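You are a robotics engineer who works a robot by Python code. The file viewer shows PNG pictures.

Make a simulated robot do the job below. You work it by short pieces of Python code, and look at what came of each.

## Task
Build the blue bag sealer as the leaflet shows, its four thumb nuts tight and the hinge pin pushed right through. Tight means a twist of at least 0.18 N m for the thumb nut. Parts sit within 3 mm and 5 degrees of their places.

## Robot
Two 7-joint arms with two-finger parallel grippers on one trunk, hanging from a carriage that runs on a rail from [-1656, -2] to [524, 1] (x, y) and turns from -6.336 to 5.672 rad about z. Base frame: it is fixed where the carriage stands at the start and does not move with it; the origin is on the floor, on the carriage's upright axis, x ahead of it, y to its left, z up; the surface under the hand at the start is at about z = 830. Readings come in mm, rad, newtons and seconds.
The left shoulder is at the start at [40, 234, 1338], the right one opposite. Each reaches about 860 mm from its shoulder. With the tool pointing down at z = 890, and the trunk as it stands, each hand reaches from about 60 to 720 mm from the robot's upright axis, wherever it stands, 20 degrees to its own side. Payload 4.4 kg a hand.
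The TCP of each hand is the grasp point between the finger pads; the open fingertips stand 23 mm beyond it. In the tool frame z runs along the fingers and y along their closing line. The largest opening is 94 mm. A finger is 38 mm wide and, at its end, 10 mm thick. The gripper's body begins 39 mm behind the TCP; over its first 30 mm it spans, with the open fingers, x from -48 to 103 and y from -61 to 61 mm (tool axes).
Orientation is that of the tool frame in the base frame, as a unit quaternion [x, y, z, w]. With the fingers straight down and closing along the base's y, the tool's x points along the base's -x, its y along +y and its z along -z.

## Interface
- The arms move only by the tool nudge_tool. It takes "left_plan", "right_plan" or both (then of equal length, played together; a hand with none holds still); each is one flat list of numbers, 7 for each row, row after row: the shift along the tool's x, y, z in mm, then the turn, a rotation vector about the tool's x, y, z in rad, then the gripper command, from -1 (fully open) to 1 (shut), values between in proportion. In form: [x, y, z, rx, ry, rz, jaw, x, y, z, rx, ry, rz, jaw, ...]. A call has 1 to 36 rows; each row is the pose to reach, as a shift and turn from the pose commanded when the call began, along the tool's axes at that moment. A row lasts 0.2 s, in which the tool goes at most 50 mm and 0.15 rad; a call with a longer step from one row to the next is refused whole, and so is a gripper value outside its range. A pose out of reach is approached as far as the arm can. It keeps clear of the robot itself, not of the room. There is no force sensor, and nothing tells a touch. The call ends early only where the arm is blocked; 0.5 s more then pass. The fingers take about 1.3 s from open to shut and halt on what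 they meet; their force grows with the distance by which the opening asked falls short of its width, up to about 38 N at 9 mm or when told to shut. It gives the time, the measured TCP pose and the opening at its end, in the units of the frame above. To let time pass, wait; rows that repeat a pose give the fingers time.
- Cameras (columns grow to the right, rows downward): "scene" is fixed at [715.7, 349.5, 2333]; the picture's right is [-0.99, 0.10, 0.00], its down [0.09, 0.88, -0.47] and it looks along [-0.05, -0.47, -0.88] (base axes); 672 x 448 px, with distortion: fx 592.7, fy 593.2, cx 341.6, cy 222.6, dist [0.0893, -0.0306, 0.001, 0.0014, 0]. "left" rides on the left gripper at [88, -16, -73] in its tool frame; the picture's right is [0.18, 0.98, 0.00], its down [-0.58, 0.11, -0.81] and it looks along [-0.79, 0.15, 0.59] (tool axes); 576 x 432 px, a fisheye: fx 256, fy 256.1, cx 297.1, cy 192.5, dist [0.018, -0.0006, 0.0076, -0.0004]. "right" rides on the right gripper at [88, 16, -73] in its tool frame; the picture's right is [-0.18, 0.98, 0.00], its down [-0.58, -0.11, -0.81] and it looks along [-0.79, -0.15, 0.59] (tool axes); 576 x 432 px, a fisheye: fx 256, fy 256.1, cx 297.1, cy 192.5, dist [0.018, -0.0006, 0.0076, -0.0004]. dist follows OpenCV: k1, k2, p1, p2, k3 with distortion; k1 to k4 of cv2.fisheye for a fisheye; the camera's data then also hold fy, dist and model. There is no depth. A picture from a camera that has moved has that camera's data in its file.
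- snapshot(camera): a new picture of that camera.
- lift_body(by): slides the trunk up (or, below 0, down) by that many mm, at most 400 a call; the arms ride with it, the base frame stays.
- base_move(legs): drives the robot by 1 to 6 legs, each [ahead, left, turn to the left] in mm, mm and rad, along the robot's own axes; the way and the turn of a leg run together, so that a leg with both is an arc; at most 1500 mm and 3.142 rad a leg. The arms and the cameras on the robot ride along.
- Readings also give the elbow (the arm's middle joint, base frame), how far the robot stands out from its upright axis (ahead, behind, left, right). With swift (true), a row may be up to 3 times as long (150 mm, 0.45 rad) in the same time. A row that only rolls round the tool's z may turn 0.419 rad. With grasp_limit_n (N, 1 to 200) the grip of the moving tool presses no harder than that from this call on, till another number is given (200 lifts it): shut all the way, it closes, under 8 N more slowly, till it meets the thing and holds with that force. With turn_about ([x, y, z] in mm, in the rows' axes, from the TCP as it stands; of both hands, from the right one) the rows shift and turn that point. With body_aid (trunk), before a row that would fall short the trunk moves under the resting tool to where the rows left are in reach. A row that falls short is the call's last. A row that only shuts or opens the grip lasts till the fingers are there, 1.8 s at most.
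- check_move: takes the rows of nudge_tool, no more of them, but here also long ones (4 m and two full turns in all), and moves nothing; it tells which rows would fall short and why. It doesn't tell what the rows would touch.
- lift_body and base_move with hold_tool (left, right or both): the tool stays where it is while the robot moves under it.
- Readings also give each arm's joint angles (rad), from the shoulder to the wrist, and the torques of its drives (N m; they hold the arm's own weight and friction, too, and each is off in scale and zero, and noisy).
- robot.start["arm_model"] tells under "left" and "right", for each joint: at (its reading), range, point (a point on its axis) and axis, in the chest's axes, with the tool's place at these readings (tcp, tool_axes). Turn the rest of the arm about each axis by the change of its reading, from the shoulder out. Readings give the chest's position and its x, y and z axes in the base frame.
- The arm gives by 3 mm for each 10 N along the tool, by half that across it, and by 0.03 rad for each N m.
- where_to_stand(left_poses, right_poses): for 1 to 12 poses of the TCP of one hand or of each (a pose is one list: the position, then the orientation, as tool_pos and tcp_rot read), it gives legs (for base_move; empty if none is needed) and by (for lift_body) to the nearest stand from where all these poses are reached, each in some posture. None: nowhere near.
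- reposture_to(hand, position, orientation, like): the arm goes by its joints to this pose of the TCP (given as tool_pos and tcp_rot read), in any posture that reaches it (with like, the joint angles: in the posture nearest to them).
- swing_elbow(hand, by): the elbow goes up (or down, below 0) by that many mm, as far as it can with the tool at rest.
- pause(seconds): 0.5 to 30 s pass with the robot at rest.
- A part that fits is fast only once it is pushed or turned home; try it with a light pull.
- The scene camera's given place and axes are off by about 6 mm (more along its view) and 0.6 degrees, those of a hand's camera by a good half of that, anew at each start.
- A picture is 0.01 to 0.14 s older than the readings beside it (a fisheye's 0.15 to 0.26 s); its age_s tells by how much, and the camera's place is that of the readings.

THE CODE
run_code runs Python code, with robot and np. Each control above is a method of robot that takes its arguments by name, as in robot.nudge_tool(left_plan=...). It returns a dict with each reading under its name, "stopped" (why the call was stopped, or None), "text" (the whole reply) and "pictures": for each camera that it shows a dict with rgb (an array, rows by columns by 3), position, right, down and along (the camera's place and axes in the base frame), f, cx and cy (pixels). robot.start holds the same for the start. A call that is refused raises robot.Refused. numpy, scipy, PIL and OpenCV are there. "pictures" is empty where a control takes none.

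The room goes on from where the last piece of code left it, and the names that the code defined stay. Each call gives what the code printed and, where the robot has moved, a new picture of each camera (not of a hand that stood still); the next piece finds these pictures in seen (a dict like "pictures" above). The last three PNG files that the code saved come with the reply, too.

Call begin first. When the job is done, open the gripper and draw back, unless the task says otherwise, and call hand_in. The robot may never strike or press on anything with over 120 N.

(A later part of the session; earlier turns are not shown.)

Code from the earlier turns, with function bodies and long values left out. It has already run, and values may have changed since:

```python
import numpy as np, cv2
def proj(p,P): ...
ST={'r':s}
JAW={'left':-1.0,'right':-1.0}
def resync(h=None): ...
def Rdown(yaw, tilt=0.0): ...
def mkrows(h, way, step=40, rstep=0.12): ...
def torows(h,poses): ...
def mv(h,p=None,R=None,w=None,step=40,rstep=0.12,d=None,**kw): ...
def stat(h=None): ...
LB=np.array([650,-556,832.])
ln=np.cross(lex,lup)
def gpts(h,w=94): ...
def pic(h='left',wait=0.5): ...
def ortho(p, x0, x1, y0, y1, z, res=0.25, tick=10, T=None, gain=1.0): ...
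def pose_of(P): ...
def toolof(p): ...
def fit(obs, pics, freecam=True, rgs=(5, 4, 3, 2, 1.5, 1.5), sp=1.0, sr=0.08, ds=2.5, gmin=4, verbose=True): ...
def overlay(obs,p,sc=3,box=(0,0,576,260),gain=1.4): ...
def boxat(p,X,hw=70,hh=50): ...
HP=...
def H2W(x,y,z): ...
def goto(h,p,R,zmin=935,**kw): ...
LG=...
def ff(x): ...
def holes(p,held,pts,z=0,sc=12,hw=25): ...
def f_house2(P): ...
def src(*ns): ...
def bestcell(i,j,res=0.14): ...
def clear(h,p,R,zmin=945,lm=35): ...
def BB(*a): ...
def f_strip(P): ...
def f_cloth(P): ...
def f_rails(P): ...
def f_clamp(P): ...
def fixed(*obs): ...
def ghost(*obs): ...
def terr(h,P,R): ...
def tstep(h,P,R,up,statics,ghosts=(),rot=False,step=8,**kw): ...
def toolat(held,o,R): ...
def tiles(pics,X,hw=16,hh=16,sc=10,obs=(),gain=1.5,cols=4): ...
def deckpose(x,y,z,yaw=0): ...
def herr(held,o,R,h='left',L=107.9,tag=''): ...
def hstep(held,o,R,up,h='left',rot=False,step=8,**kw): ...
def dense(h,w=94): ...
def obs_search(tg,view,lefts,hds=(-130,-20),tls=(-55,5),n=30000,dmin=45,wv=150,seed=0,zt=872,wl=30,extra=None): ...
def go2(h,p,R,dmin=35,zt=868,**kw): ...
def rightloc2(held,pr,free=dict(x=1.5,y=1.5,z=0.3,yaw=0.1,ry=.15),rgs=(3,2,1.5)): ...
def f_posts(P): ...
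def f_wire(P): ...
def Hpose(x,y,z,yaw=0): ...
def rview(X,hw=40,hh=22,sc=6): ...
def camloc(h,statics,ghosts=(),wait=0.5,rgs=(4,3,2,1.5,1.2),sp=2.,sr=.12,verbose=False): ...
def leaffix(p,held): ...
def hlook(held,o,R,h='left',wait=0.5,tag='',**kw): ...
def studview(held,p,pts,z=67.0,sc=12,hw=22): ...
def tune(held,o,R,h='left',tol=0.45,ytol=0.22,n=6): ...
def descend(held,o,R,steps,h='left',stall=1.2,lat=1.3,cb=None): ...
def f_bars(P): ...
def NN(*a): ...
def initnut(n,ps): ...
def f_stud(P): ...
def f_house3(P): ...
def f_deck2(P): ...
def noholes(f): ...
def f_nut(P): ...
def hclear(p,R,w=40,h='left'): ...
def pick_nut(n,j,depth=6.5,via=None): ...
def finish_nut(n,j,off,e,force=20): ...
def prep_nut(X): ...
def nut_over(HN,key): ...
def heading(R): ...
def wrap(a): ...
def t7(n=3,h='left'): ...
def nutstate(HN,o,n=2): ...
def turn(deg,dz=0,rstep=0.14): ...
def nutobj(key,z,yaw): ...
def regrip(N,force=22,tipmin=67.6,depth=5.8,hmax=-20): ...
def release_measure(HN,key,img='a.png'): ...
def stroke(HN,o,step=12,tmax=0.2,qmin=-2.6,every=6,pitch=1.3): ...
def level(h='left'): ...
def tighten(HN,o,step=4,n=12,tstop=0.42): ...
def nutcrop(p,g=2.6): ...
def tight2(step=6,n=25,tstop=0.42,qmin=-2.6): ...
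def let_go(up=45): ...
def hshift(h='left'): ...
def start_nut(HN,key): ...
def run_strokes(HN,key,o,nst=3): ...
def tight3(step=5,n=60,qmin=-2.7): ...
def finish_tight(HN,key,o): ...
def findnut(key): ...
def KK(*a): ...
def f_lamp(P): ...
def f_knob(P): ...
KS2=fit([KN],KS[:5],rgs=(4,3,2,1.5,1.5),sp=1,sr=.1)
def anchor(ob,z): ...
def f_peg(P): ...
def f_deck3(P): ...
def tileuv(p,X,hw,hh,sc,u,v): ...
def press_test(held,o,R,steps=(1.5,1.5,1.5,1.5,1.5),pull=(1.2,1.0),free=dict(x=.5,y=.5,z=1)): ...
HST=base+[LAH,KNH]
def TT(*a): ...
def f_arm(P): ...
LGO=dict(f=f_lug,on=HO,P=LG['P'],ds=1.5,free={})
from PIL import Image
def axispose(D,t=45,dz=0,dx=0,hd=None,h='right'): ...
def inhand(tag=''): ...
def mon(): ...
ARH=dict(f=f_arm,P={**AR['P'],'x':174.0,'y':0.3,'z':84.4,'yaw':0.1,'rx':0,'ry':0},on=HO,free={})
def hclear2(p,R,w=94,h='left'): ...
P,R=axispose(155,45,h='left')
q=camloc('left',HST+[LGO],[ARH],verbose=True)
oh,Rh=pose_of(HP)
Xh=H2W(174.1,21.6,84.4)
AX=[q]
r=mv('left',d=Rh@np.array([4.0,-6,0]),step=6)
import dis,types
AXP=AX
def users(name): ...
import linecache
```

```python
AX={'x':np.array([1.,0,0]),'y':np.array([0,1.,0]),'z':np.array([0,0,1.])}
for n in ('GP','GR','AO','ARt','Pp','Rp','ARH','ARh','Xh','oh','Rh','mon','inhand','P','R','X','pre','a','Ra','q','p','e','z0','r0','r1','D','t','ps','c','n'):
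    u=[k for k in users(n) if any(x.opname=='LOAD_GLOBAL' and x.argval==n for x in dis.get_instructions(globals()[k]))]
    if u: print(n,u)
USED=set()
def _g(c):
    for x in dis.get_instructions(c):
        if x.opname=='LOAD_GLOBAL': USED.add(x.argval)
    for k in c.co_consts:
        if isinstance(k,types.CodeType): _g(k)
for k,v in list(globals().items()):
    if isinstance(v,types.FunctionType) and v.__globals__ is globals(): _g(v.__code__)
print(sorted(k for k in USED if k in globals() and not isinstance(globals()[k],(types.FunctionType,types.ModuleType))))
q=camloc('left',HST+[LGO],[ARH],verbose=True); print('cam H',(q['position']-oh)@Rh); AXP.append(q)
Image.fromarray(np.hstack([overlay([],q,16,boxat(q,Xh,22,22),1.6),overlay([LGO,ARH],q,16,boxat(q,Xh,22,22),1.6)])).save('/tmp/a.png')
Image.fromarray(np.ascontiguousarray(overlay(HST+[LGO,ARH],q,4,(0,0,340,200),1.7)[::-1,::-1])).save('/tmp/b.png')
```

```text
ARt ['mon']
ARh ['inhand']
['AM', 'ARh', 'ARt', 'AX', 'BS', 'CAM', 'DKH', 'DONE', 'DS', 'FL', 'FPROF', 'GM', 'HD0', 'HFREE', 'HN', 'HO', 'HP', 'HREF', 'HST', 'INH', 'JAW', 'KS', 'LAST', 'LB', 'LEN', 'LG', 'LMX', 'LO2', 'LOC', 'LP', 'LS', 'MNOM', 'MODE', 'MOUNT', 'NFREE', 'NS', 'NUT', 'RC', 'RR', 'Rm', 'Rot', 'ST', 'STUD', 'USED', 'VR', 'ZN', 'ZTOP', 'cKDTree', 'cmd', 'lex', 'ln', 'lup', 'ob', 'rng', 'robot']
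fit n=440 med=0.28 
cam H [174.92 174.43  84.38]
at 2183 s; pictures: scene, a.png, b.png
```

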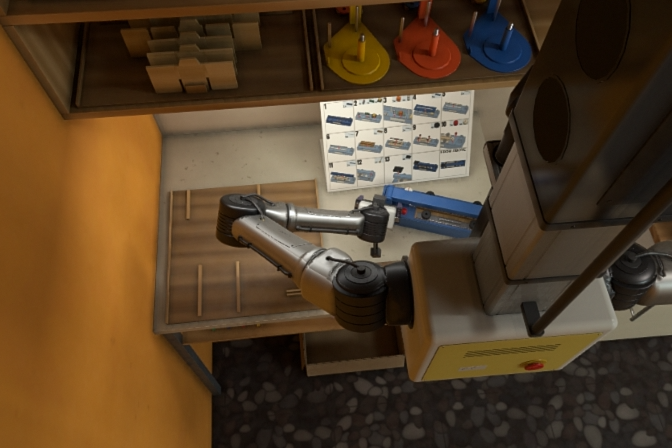

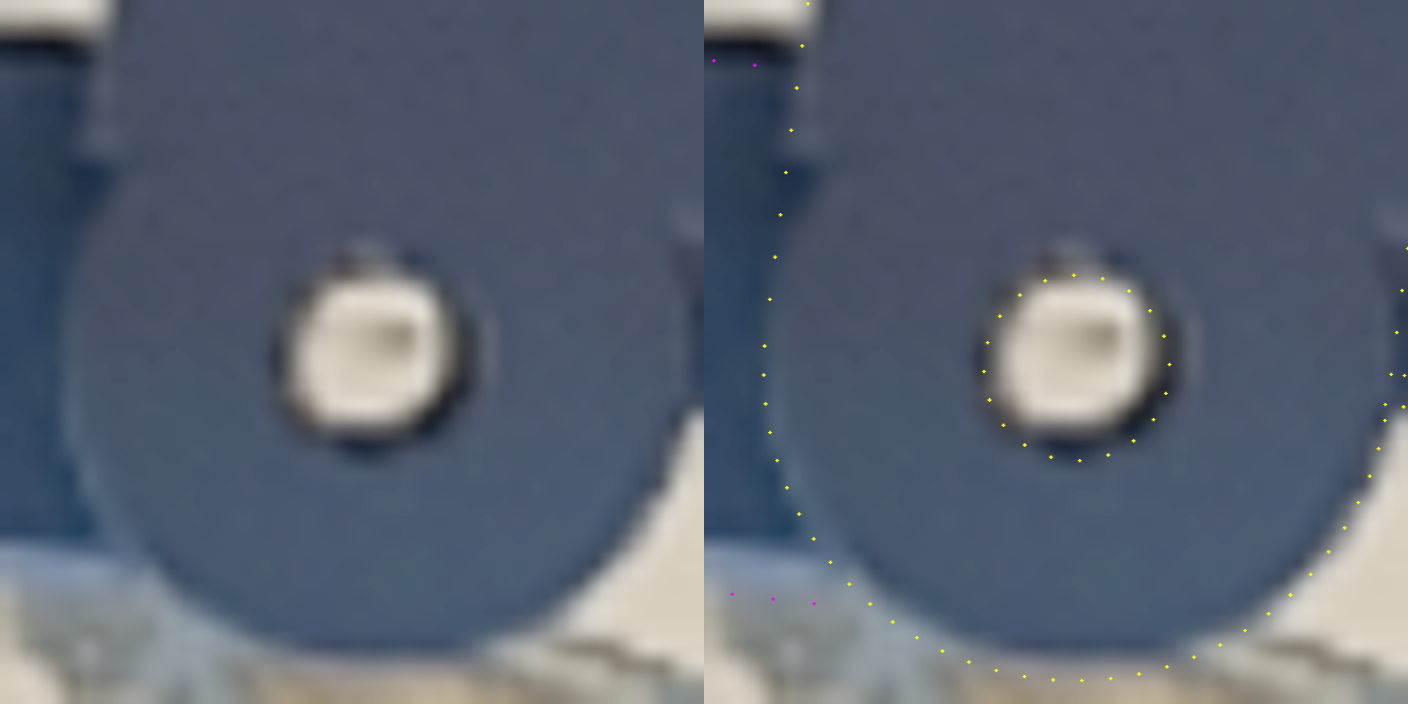

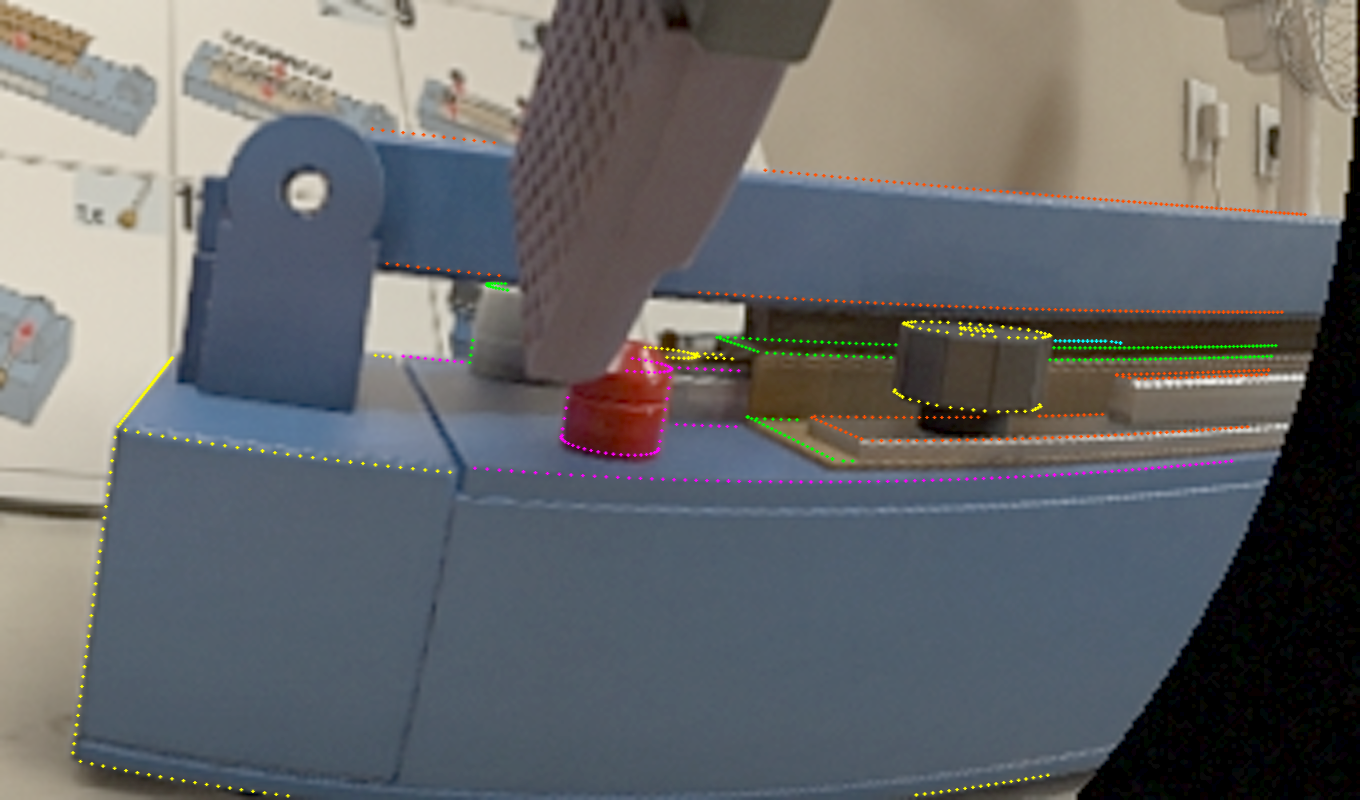

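```python
r=mv('left',d=[0,0,60],step=15); r=mv('left',(500,-400,1020),Rdown(-109),step=25)
sp_=robot.start['pictures']; print(sp_.keys())
ims=[]
for c in sp_:
    p=sp_[c]
    try:
        p=dict(p); p.setdefault('cam',c); uv=proj(p,np.array([[216,-211,845.]]))[0]; print(c,uv)
    except Exception as ex: print(c,ex)
Image.fromarray(sp_['scene']['rgb']).resize((1344,896),Image.LANCZOS).save('/tmp/a.png')
# all stored pictures that show the pin
cands=[]
def scan(name,v,depth=0):
    if isinstance(v,dict) and 'rgb' in v and 'position' in v: cands.append((name,v))
    elif depth<2 and isinstance(v,dict): [scan(f'{name}[{k!r}]',x,depth+1) for k,x in v.items()]
    elif depth<2 and isinstance(v,(list,tuple)): [scan(f'{name}[{k}]',x,depth+1) for k,x in enumerate(v)]
for k_,v_ in list(globals().items()):
    if k_ not in('cands',): scan(k_,v_)
for nm,p in cands:
    try:
        uv=proj(p,np.array([[216,-211,845.]]))[0]; d_=np.linalg.norm(p['position']-[216,-211,845])
        if 40<uv[0]<530 and 0<uv[1]<200 and d_<400: print(nm,uv.round(),round(d_))
    except Exception as ex: pass
```

```text
dict_keys(['scene', 'right', 'left'])
scene [505.55 283.03]
right [ 467.9  -109.64]
left [ 205.83 -243.01]
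HS[4] [74. 72.] 314
HS[5] [ 49. 126.] 388
SS[1] [128. 181.] 310
SS[2] [222. 128.] 238
HSf[4] [75. 71.] 313
HSf[5] [ 48. 126.] 388
V[0] [101. 144.] 395
CLOSE[1] [157. 200.] 340
Vl[3] [75. 71.] 313
Vl[4] [ 48. 126.] 388
VR[2] [179.  78.] 209
VR[3] [209. 144.] 235
Cf[1] [157. 199.] 339
RC[5] [105.  31.] 310
RCf[5] [105.  31.] 310
Rf[5] [107.  34.] 316
pl [148. 186.] 353
REFS[1] [157. 199.] 339
REFS[6] [75. 71.] 313
ql [148. 186.] 353
VD[0] [100. 143.] 394
VS[0] [516.   6.] 274
VS2[0] [516.   5.] 275
KS[0] [171.  53.] 173
KS[1] [285.  52.] 155
KS[2] [272. 119.] 180
KS[3] [319. 182.] 224
KS[5] [54. 27.] 232
KS2[0] [171.  55.] 172
KS2[1] [286.  52.] 155
KS2[2] [271. 119.] 179
KS2[3] [318. 181.] 225
at 2187 s; pictures: scene, left, a.png
```

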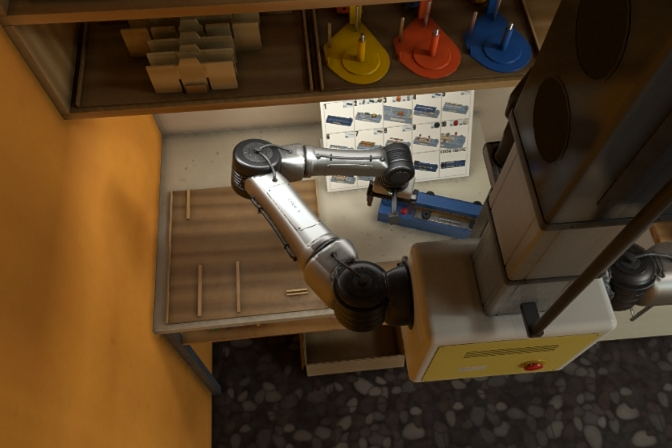

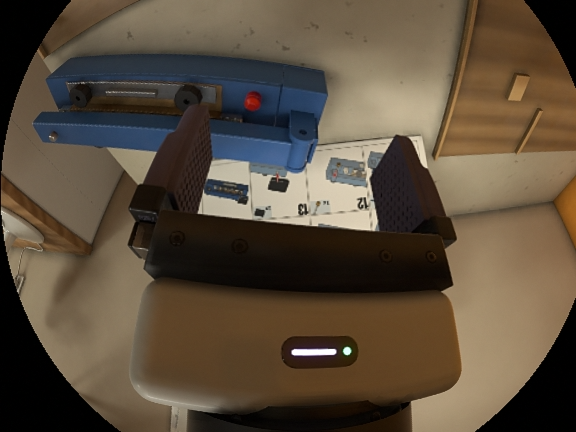

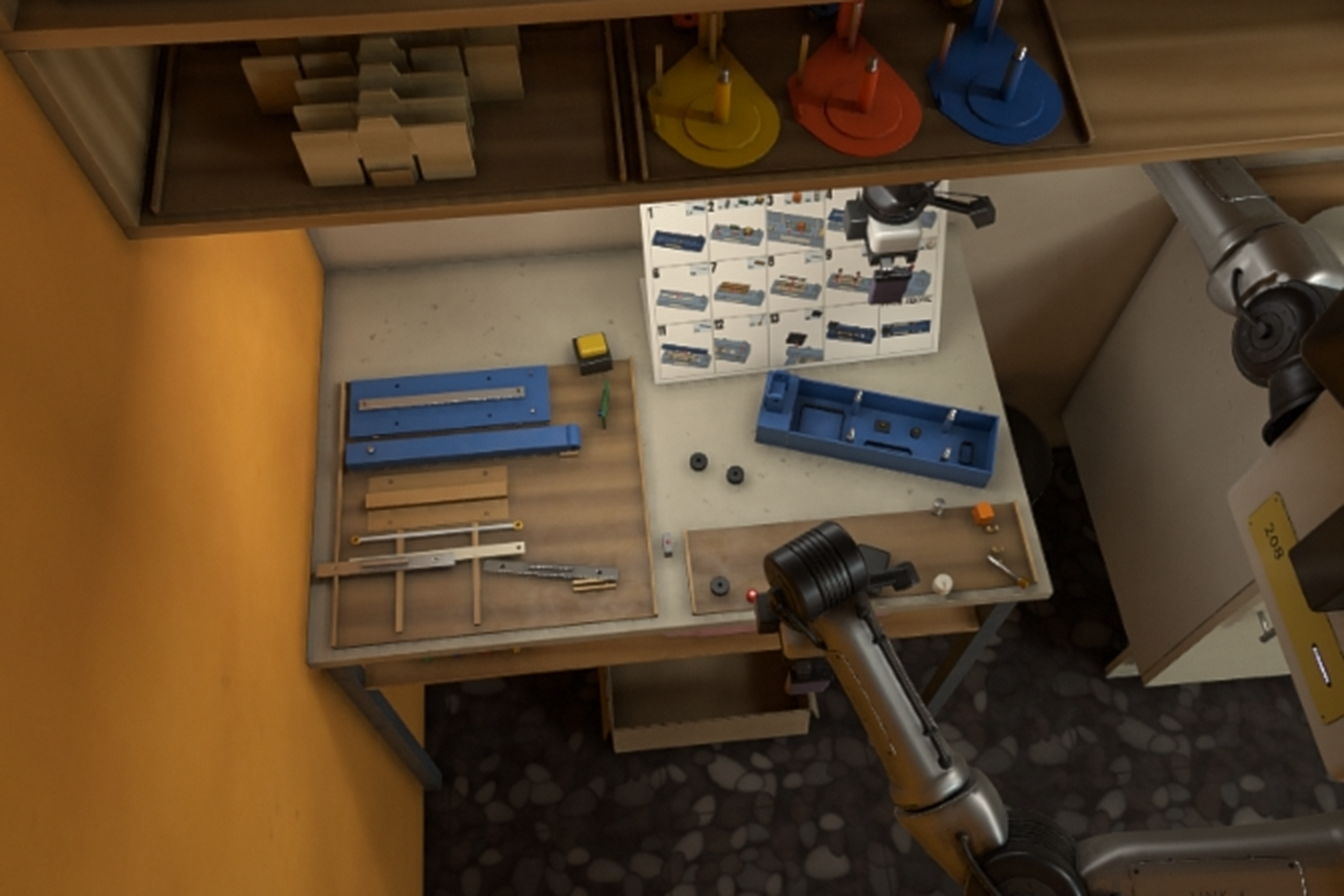

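```python
Xp=np.array([216,-211,845.])
ims=[overlay([],p,8,boxat(p,Xp,50,50),1.5) for p in KS2[:4]]
print([i.shape for i in ims],[boxat(p,Xp,50,50) for p in KS2[:4]])
Image.fromarray(np.vstack([np.hstack(ims[:2]),np.hstack(ims[2:])])).save('/tmp/a.png')
for p in KS2[:4]: t_,R_=toolof(p); print(t_,heading(R_),R_[:,2])
```

```text
[(800, 800, 3), (800, 800, 3), (800, 800, 3), (800, 800, 3)] [(120, 4, 220, 104), (236, 1, 336, 101), (220, 69, 320, 169), (268, 131, 368, 231)]
[ 299.91 -233.31  913.47] -89.97605244515165 [ 0. -0. -1.]
[ 229.46 -241.95  912.89] -90.04586980679682 [ 0.  0. -1.]
[ 240.98 -215.42  911.51] -150.3519117121116 [-0. -0. -1.]
[ 300.78 -207.26  910.43] 160.153790665331 [-0. -0. -1.]
at 2187 s; pictures: a.png
```

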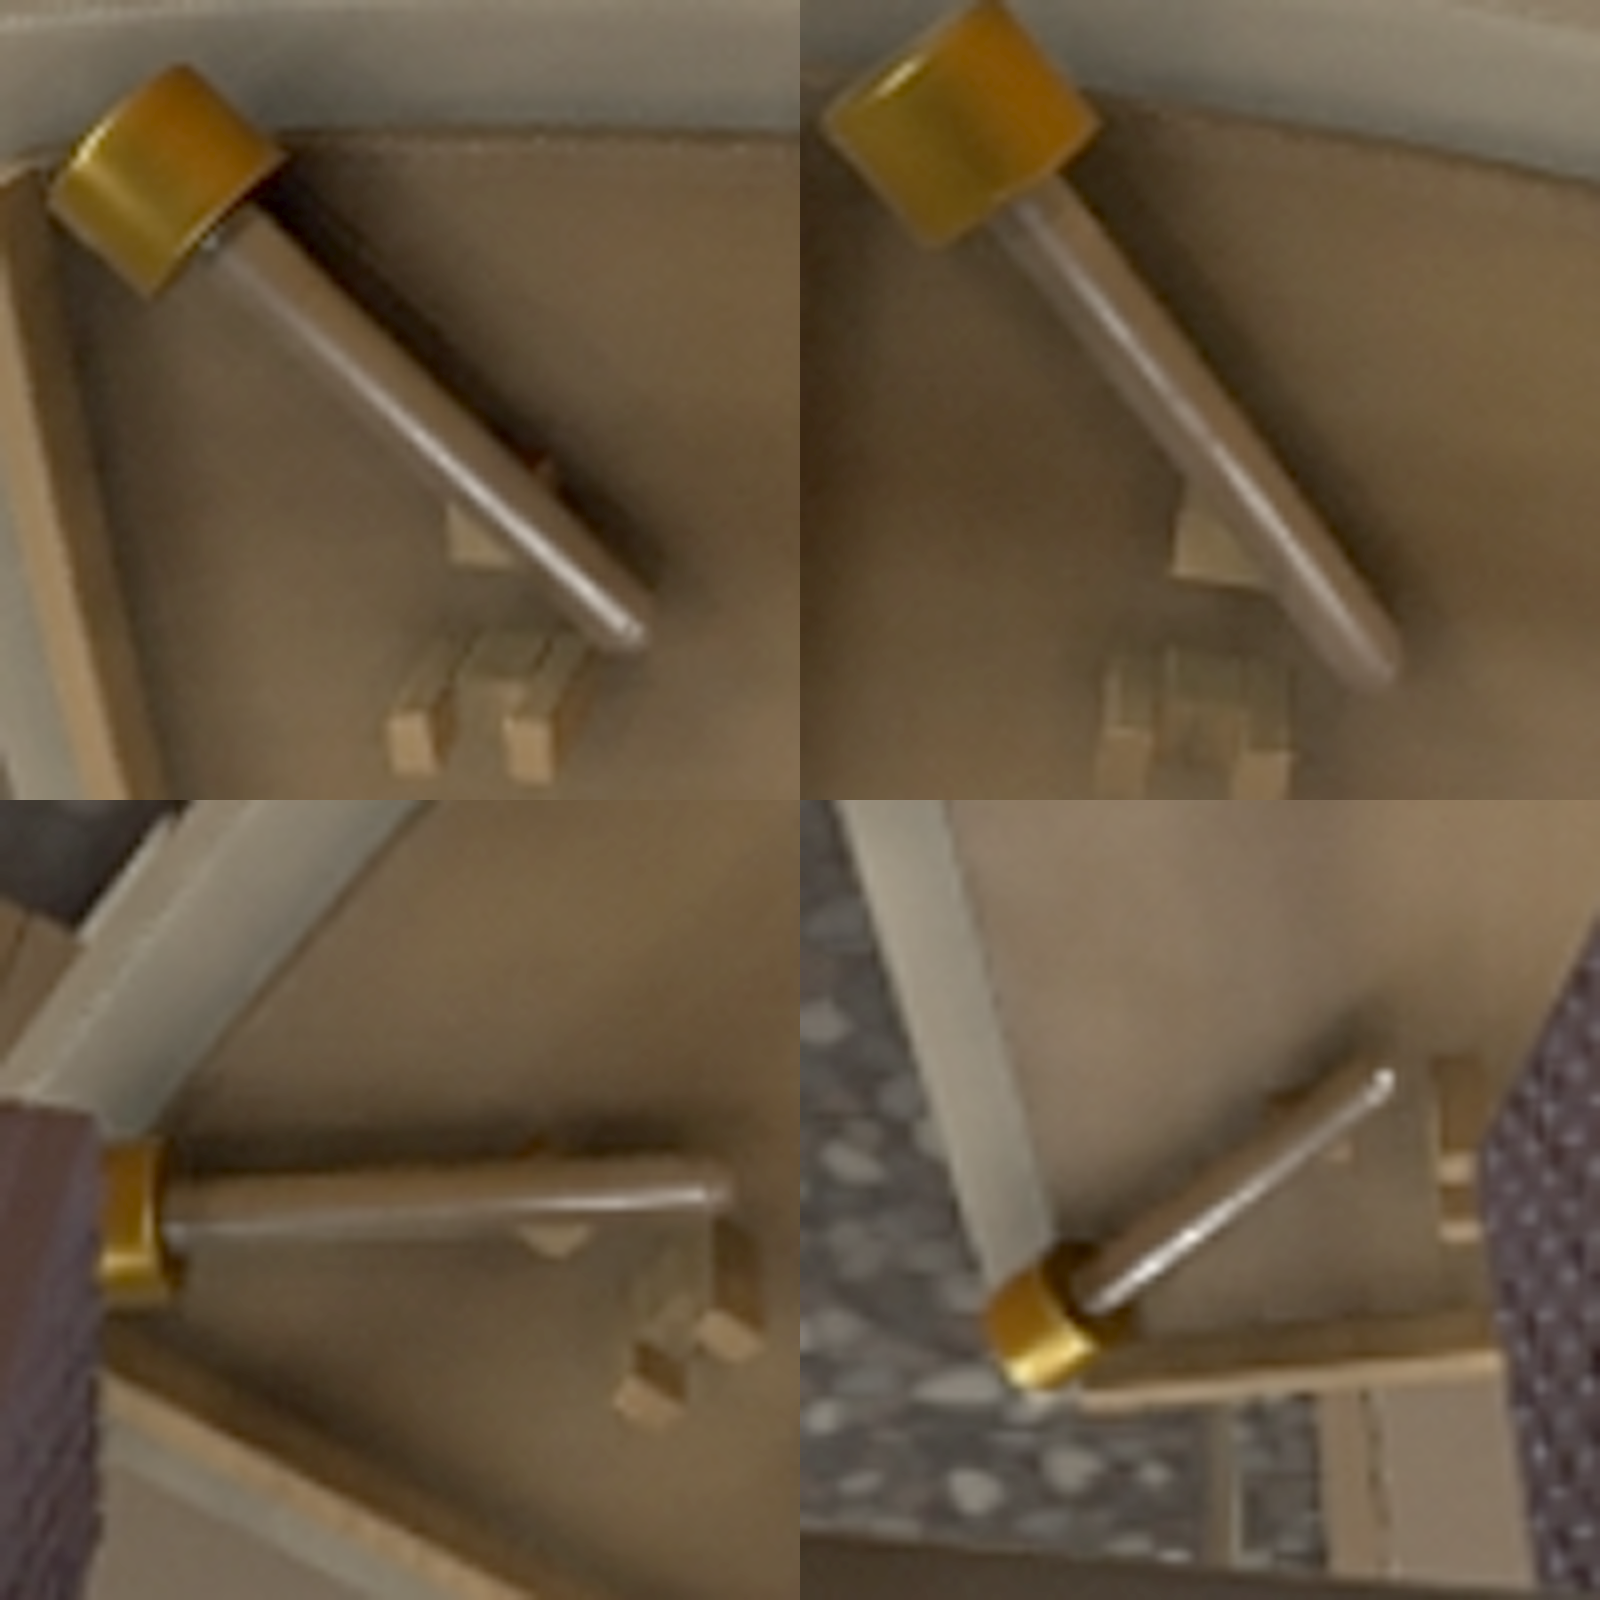

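```python
K=KS2; O=[(120,4),(236,1),(220,69),(268,131)]
def T2(*a): return TT(*[(K[i],u-800*(i%2),v-800*(i//2),8,O[i]) for i,u,v in a])
print('tip');tip=T2((0,635,635),(1,1380,680),(2,728,1190),(3,1385,1072))
print('block corner');T2((0,452,563),(1,1178,573),(2,560,1257))
print('post A');T2((0,410,745),(1,1125,765),(2,645,1403))
print('post B');T2((0,530,750),(1,1262,780),(2,728,1337))
def f_pin(P):
    return [('cyl',(-P['hl'],0,0),'x',P['hr'],P['hl'],'tbv'),('cyl',(0,0,0),'x',P['sr'],P['sl']-P['tl'],'v'),('circ',(P['sl'],0,0),'x',P['tr'])]
PN=dict(f=f_pin,ds=1.0,P=dict(x=201.3,y=-194.5,z=844.5,yaw=-48.3,rx=0,ry=0,hl=10,hr=7.5,sr=3,sl=49,tl=2.5,tr=1.8),free=dict(x=2,y=2,z=2,yaw=2,ry=2,hl=1,hr=1,sr=.3,sl=1))
fit([PN],K[:4],freecam=False,rgs=(6,4,3,2,1.5,1.2))
ims=[overlay([PN],p,8,boxat(p,Xp,50,50),1.5) for p in K[:4]]
Image.fromarray(np.vstack([np.hstack(ims[:2]),np.hstack(ims[2:])])).save('/tmp/a.png')
Image.fromarray(np.hstack([ortho(K[1],170,260,-270,-165,843,res=0.14,gain=1.5),ortho(K[0],170,260,-270,-165,843,res=0.14,gain=1.5)])).save('/tmp/b.png')
```

```text
tip
[ 233.4 -231.7  843.5] 0.7
block corner
[ 216.2 -227.4  839.8] 0.4
post A
[ 214.4 -239.4  849.8] 0.6
post B
[ 225.2 -239.5  849.5] 0.2
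fit n=795 med=0.31 x=200.37(0.06) y=-195.76(0.05) z=842.99(0.10) yaw=-46.38(0.17) ry=1.12(0.24) hl=11.16(0.08) hr=6.80(0.05) sr=2.05(0.03) sl=49.04(0.14)
at 2187 s; pictures: a.png, b.png
```

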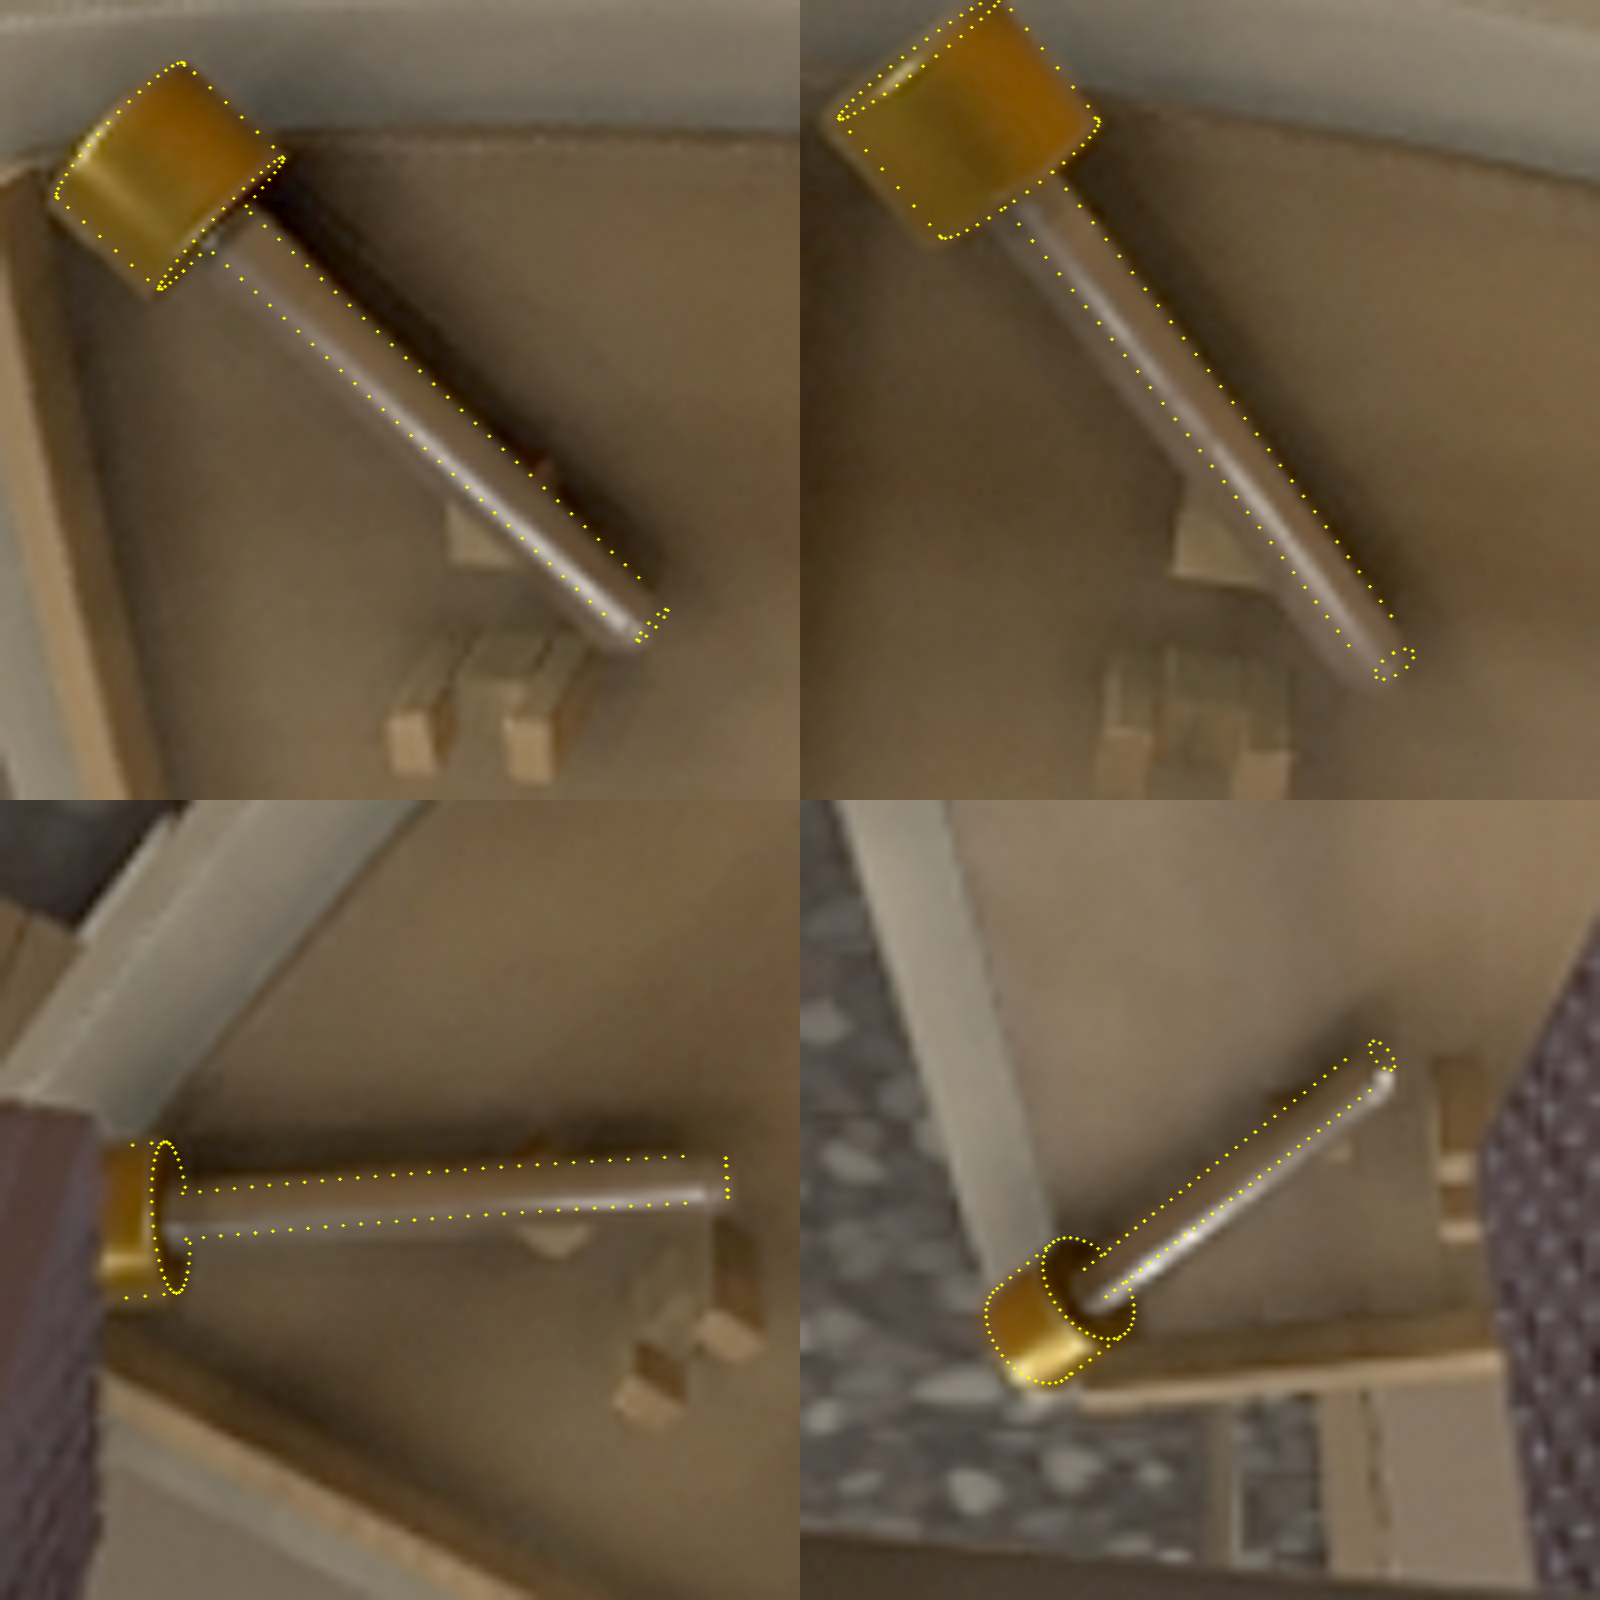

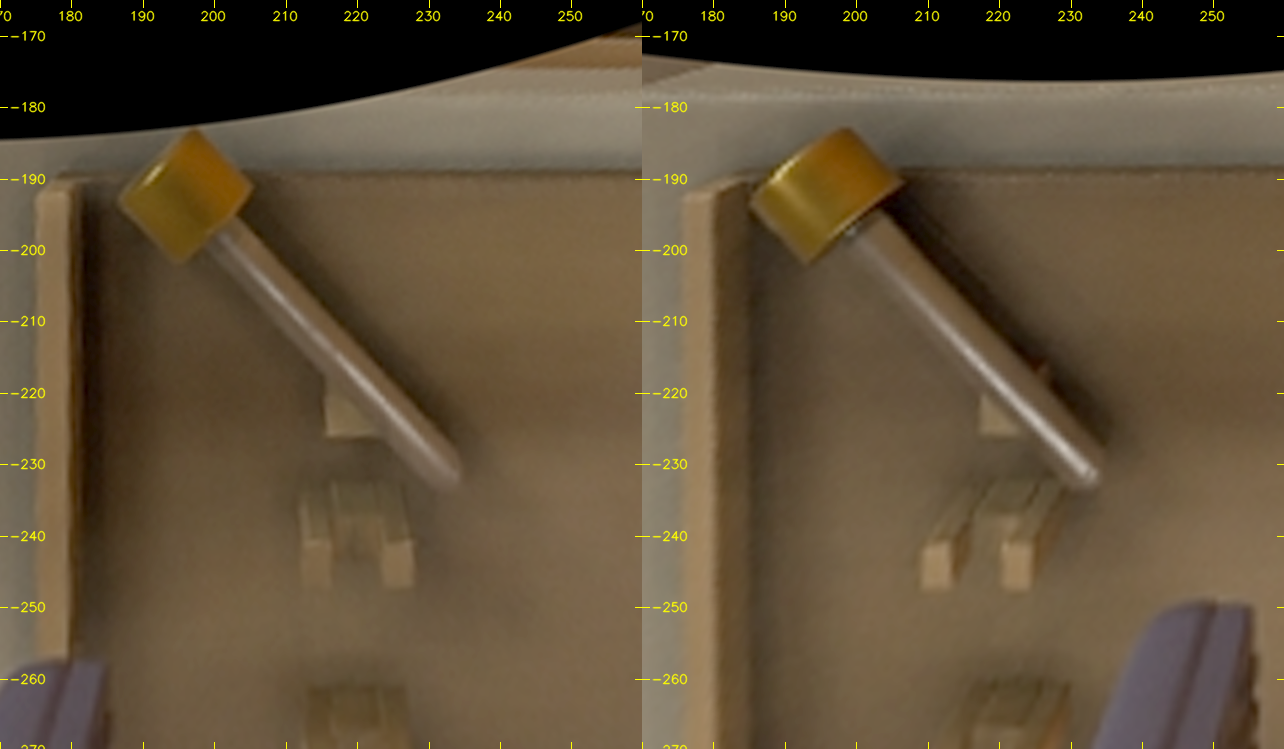

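```python
wp=[(np.array([420,-330,990.]),Rdown(-170),JAW['left']),(np.array([260,-260,950.]),Rdown(-227),JAW['left']),(np.array([200,-196,915.]),Rdown(-227),JAW['left']),(np.array([200,-196,863.]),Rdown(-227),JAW['left'])]
print(robot.check_move(left_plan=torows('left',wp))['text'][:400])
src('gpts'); print(ST['r']['stands out'],ST['r']['trunk travel left (down, up)'],ST['r']['chest position'])
```

```text
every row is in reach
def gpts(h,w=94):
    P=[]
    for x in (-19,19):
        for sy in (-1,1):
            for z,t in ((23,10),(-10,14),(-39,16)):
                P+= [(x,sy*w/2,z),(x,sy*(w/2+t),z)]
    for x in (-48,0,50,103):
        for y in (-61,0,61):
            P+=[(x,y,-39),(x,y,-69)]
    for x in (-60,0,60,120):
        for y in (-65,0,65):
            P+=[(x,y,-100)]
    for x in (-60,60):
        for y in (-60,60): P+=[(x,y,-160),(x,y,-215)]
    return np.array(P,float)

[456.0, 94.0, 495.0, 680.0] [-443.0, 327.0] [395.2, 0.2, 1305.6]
at 2187 s; pictures: scene
```

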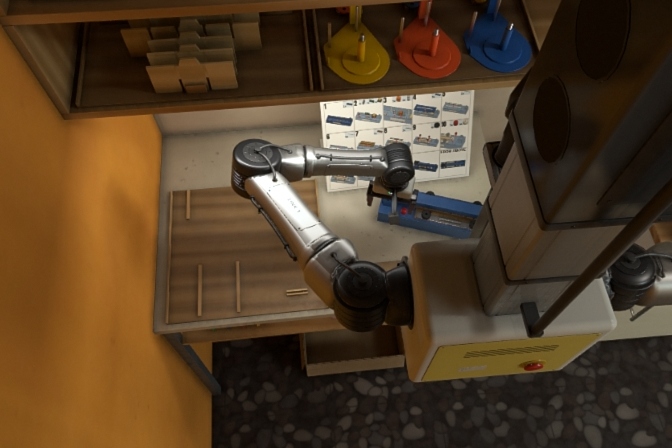

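```python
def leafd(p,R,h='left'):
    W=p+gpts(h)@R.T; return round(float(((W-LB)@ln).min()),1)
def goH(x,y,z,hd,tilt=0,w=None,cl=6,step=20,h='left'):
    p=H2W(x,y,z); R=Rdown(HP['yaw']+hd,tilt); ww=max(ST['r'][h+'_width'],w or 0)
    for a,b,_ in mkrows(h,[(p,R,JAW[h])],6,0.04):
        assert leafd(a,b,h)>15,('leaf',leafd(a,b,h)); c=hclear2(a,b,ww,h); assert c.min()>cl,c
    t=robot.check_move(**{h+'_plan':torows(h,mkrows(h,[(p,R,JAW[h])]))})['text']; assert t.startswith('every row'),t
    r=mv(h,p,R,w=w,step=step); assert not r['stopped']
HV=[]
for i,v in enumerate([(174,0,140,-90,0),(174,-55,135,-90,0),(172,-30,135,-135,0),(172,-45,135,-180,0),(175,-20,135,-225,-10),(174,10,138,-270,-22)]):
    goH(*v)
    if i==0: resync('left')
    HV.append(pic('left',0.8)); stat('left')
Xm=H2W(174.1,-15,84.4)
Image.fromarray(tiles(HV,Xm,60,60,4,[LGO,ARH],1.6,3)).save('/tmp/a.png')
```

```text
left p [ 483.9 -477.4  974.8] dp [ 0.   0.  -0.1] drot(deg,base) [0. 0. 0.] w 93.4 q [1.38, 0.5, -1.81, 1.78, 1.34, -1.29, 1.01] elb [779.4, -376.6, 1231.2]
left p [ 467.7 -530.   966.1] dp [ 0.73 -1.07 -2.82] drot(deg,base) [-0.23  0.12  0.11] w 93.4 q [1.38, 0.41, -1.79, 1.56, 1.39, -1.27, 0.88] elb [747.7, -388.6, 1230.9]
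left p [ 473.8 -503.4  968.2] dp [ 0.51  1.26 -0.72] drot(deg,base) [-0.47  0.01  0.05] w 93.4 q [1.41, 0.44, -1.85, 1.67, 1.38, -1.24, 0.17] elb [760.2, -387.3, 1238.7]
left p [ 467.8 -517.6  967.4] dp [-0.57  1.22 -1.52] drot(deg,base) [-0.   -0.   -0.06] w 93.4 q [1.44, 0.4, -1.89, 1.61, 1.43, -1.21, -0.65] elb [746.1, -394.4, 1247.4]
left p [ 481.1 -496.1  969.5] dp [1.69 0.1  0.58] drot(deg,base) [-0.12  0.11 -0.13] w 93.4 q [1.41, 0.46, -1.85, 1.61, 1.58, -1.21, -1.55] elb [766.3, -384.8, 1243.3]
left p [ 488.4 -466.2  972.1] dp [0.08 1.33 0.18] drot(deg,base) [-0.26 -0.06 -0.34] w 93.4 q [1.41, 0.4, -1.87, 1.57, 1.71, -1.46, -2.32] elb [742.1, -392.5, 1243.3]
at 2202 s; pictures: scene, left, a.png
```

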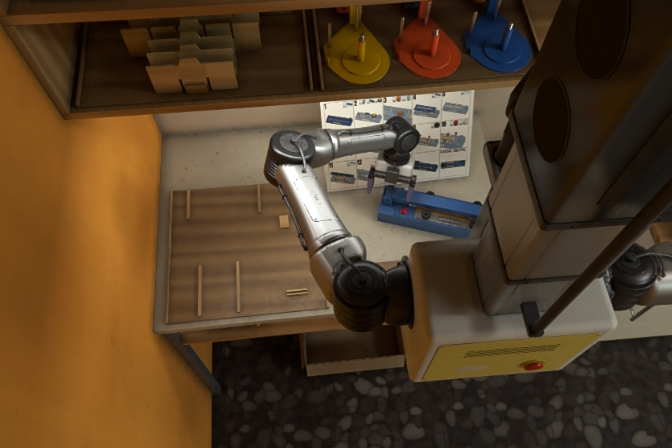

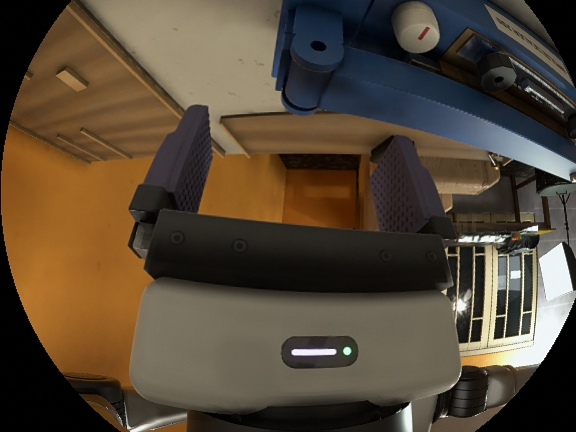

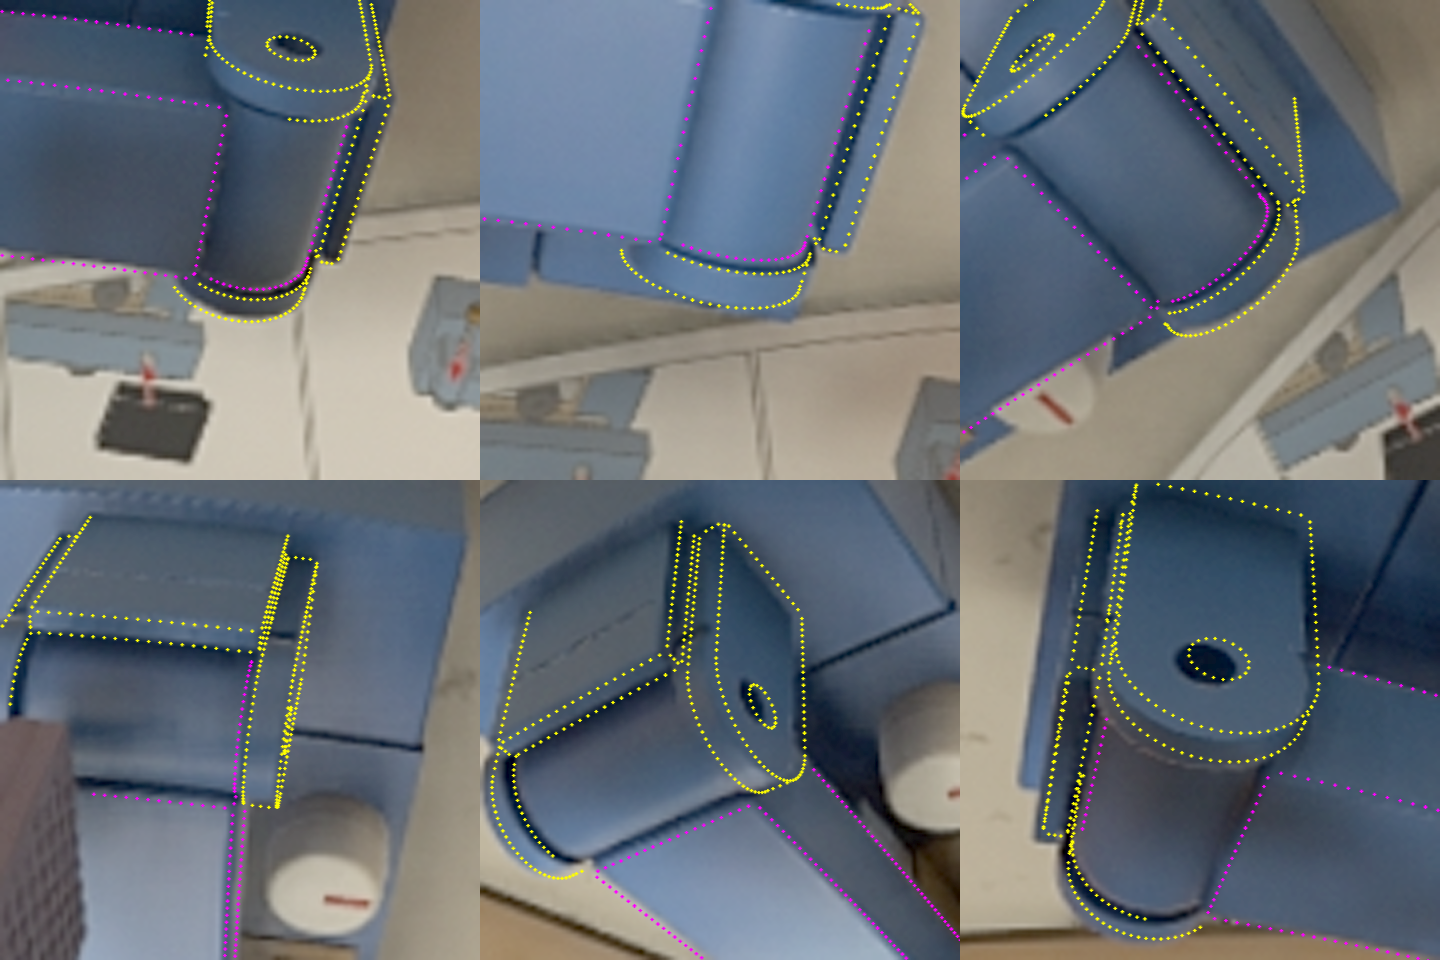

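```python
print(LGO['P'] is LG['P'], LGO['f'].__name__); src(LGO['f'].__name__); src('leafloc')
LG2={**LGO,'P':dict(LGO['P']),'free':dict(lx=.7,lz=.7,r=.4,yi=.4,yo=.4,hr=.3,bx0=.5,bx1=.5,by=.5,bz=.7)}
ARH['free']=dict(x=.7,y=.7,z=.7,yaw=.3,ry=.3,r=.5,x0=1,ht=.5,hb=.5,b=.3)
ARH['ds']=1.5
HVf=fit(fixed(*HST)+[LG2,ARH],HV+AXP,freecam=True,rgs=(5,4,3,2,1.5,1.2,1.2),sp=2.,sr=.15)
for p,q in zip(HV+AXP,HVf): print(Rh.T@(q['position']-p['position']))
Image.fromarray(tiles(HVf,Xm,50,50,4,[LG2,ARH],1.6,4)).save('/tmp/a.png')
```

```text
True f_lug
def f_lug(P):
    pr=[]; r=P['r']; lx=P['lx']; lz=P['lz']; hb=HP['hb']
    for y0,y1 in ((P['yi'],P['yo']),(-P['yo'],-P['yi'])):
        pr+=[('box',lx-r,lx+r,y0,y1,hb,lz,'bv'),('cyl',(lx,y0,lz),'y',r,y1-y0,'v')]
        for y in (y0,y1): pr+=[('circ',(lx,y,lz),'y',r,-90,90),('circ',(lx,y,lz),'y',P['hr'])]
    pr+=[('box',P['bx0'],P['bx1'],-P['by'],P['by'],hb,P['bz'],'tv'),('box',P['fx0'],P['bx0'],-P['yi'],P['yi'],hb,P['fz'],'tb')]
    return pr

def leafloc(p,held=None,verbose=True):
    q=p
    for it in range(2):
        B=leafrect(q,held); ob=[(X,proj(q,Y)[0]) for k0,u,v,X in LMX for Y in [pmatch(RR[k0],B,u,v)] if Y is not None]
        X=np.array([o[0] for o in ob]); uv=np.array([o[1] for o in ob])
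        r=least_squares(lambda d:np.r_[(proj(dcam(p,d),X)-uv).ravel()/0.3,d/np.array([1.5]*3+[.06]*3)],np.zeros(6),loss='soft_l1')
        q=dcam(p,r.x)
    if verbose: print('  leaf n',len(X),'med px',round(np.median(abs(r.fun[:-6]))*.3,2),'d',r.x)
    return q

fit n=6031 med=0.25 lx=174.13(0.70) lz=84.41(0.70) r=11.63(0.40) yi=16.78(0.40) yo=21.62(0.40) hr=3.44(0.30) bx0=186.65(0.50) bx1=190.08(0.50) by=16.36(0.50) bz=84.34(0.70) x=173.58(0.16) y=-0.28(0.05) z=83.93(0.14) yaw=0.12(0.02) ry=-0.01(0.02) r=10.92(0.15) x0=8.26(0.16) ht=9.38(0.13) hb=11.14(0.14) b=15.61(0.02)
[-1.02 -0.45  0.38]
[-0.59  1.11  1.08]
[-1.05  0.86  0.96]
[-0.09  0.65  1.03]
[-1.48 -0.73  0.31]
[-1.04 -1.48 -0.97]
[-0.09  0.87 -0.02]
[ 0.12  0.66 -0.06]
at 2202 s; pictures: a.png
```

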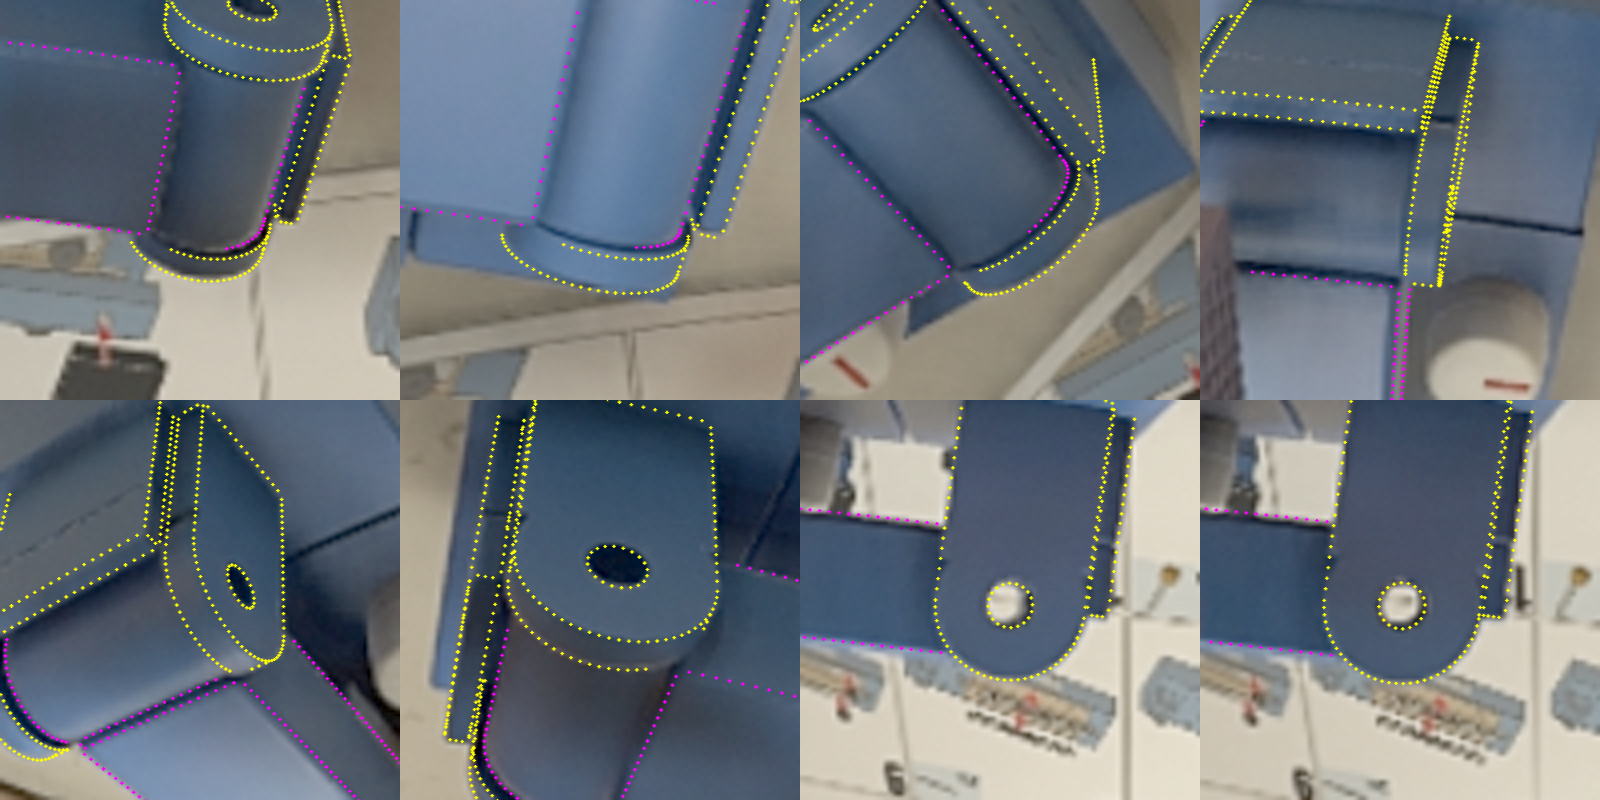

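```python
print(LGO.get('use'),{k:v for k,v in LGO.items() if k not in('P','on')})
LG2['use']=True
HVf=fit(fixed(*HST)+[LG2,ARH],HV+AXP,freecam=True,rgs=(5,4,3,2,1.5,1.2,1.2),sp=2.,sr=.15)
for p,q in zip(HV+AXP,HVf): print(Rh.T@(q['position']-p['position']))
Image.fromarray(tiles(HVf,Xm,50,50,4,[LG2,ARH],1.6,4)).save('/tmp/a.png')
print([ (o['f'].__name__,o.get('use',True)) for o in HST])
```

```text
None {'f': <function f_lug at 0x7ffa180649a0>, 'ds': 1.5, 'free': {}}
fit n=6093 med=0.24 lx=174.13(0.70) lz=84.41(0.70) r=11.63(0.40) yi=16.78(0.40) yo=21.62(0.40) hr=3.44(0.30) bx0=186.65(0.50) bx1=190.08(0.50) by=16.36(0.50) bz=84.34(0.70) x=173.92(0.08) y=-0.19(0.05) z=84.23(0.12) yaw=0.14(0.02) ry=0.12(0.02) r=10.71(0.07) x0=8.33(0.08) ht=9.24(0.11) hb=11.54(0.12) b=15.51(0.02)
[-0.67  0.64  0.11]
[-0.94  1.15  1.54]
[-0.77  0.84  0.77]
[0.   0.81 0.98]
[-1.15 -0.88  0.25]
[-0.67 -1.74 -1.08]
[ 0.32  1.3  -0.91]
[ 0.44  1.36 -0.39]
[('f_house3', True), ('f_deck3', True), ('<lambda>', True), ('<lambda>', True), ('<lambda>', True), ('<lambda>', True), ('f_strip', False), ('f_nut', False), ('f_nut', False), ('f_nut', False), ('f_nut', False), ('f_lamp', True), ('f_knob', True)]
at 2202 s; pictures: a.png
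```

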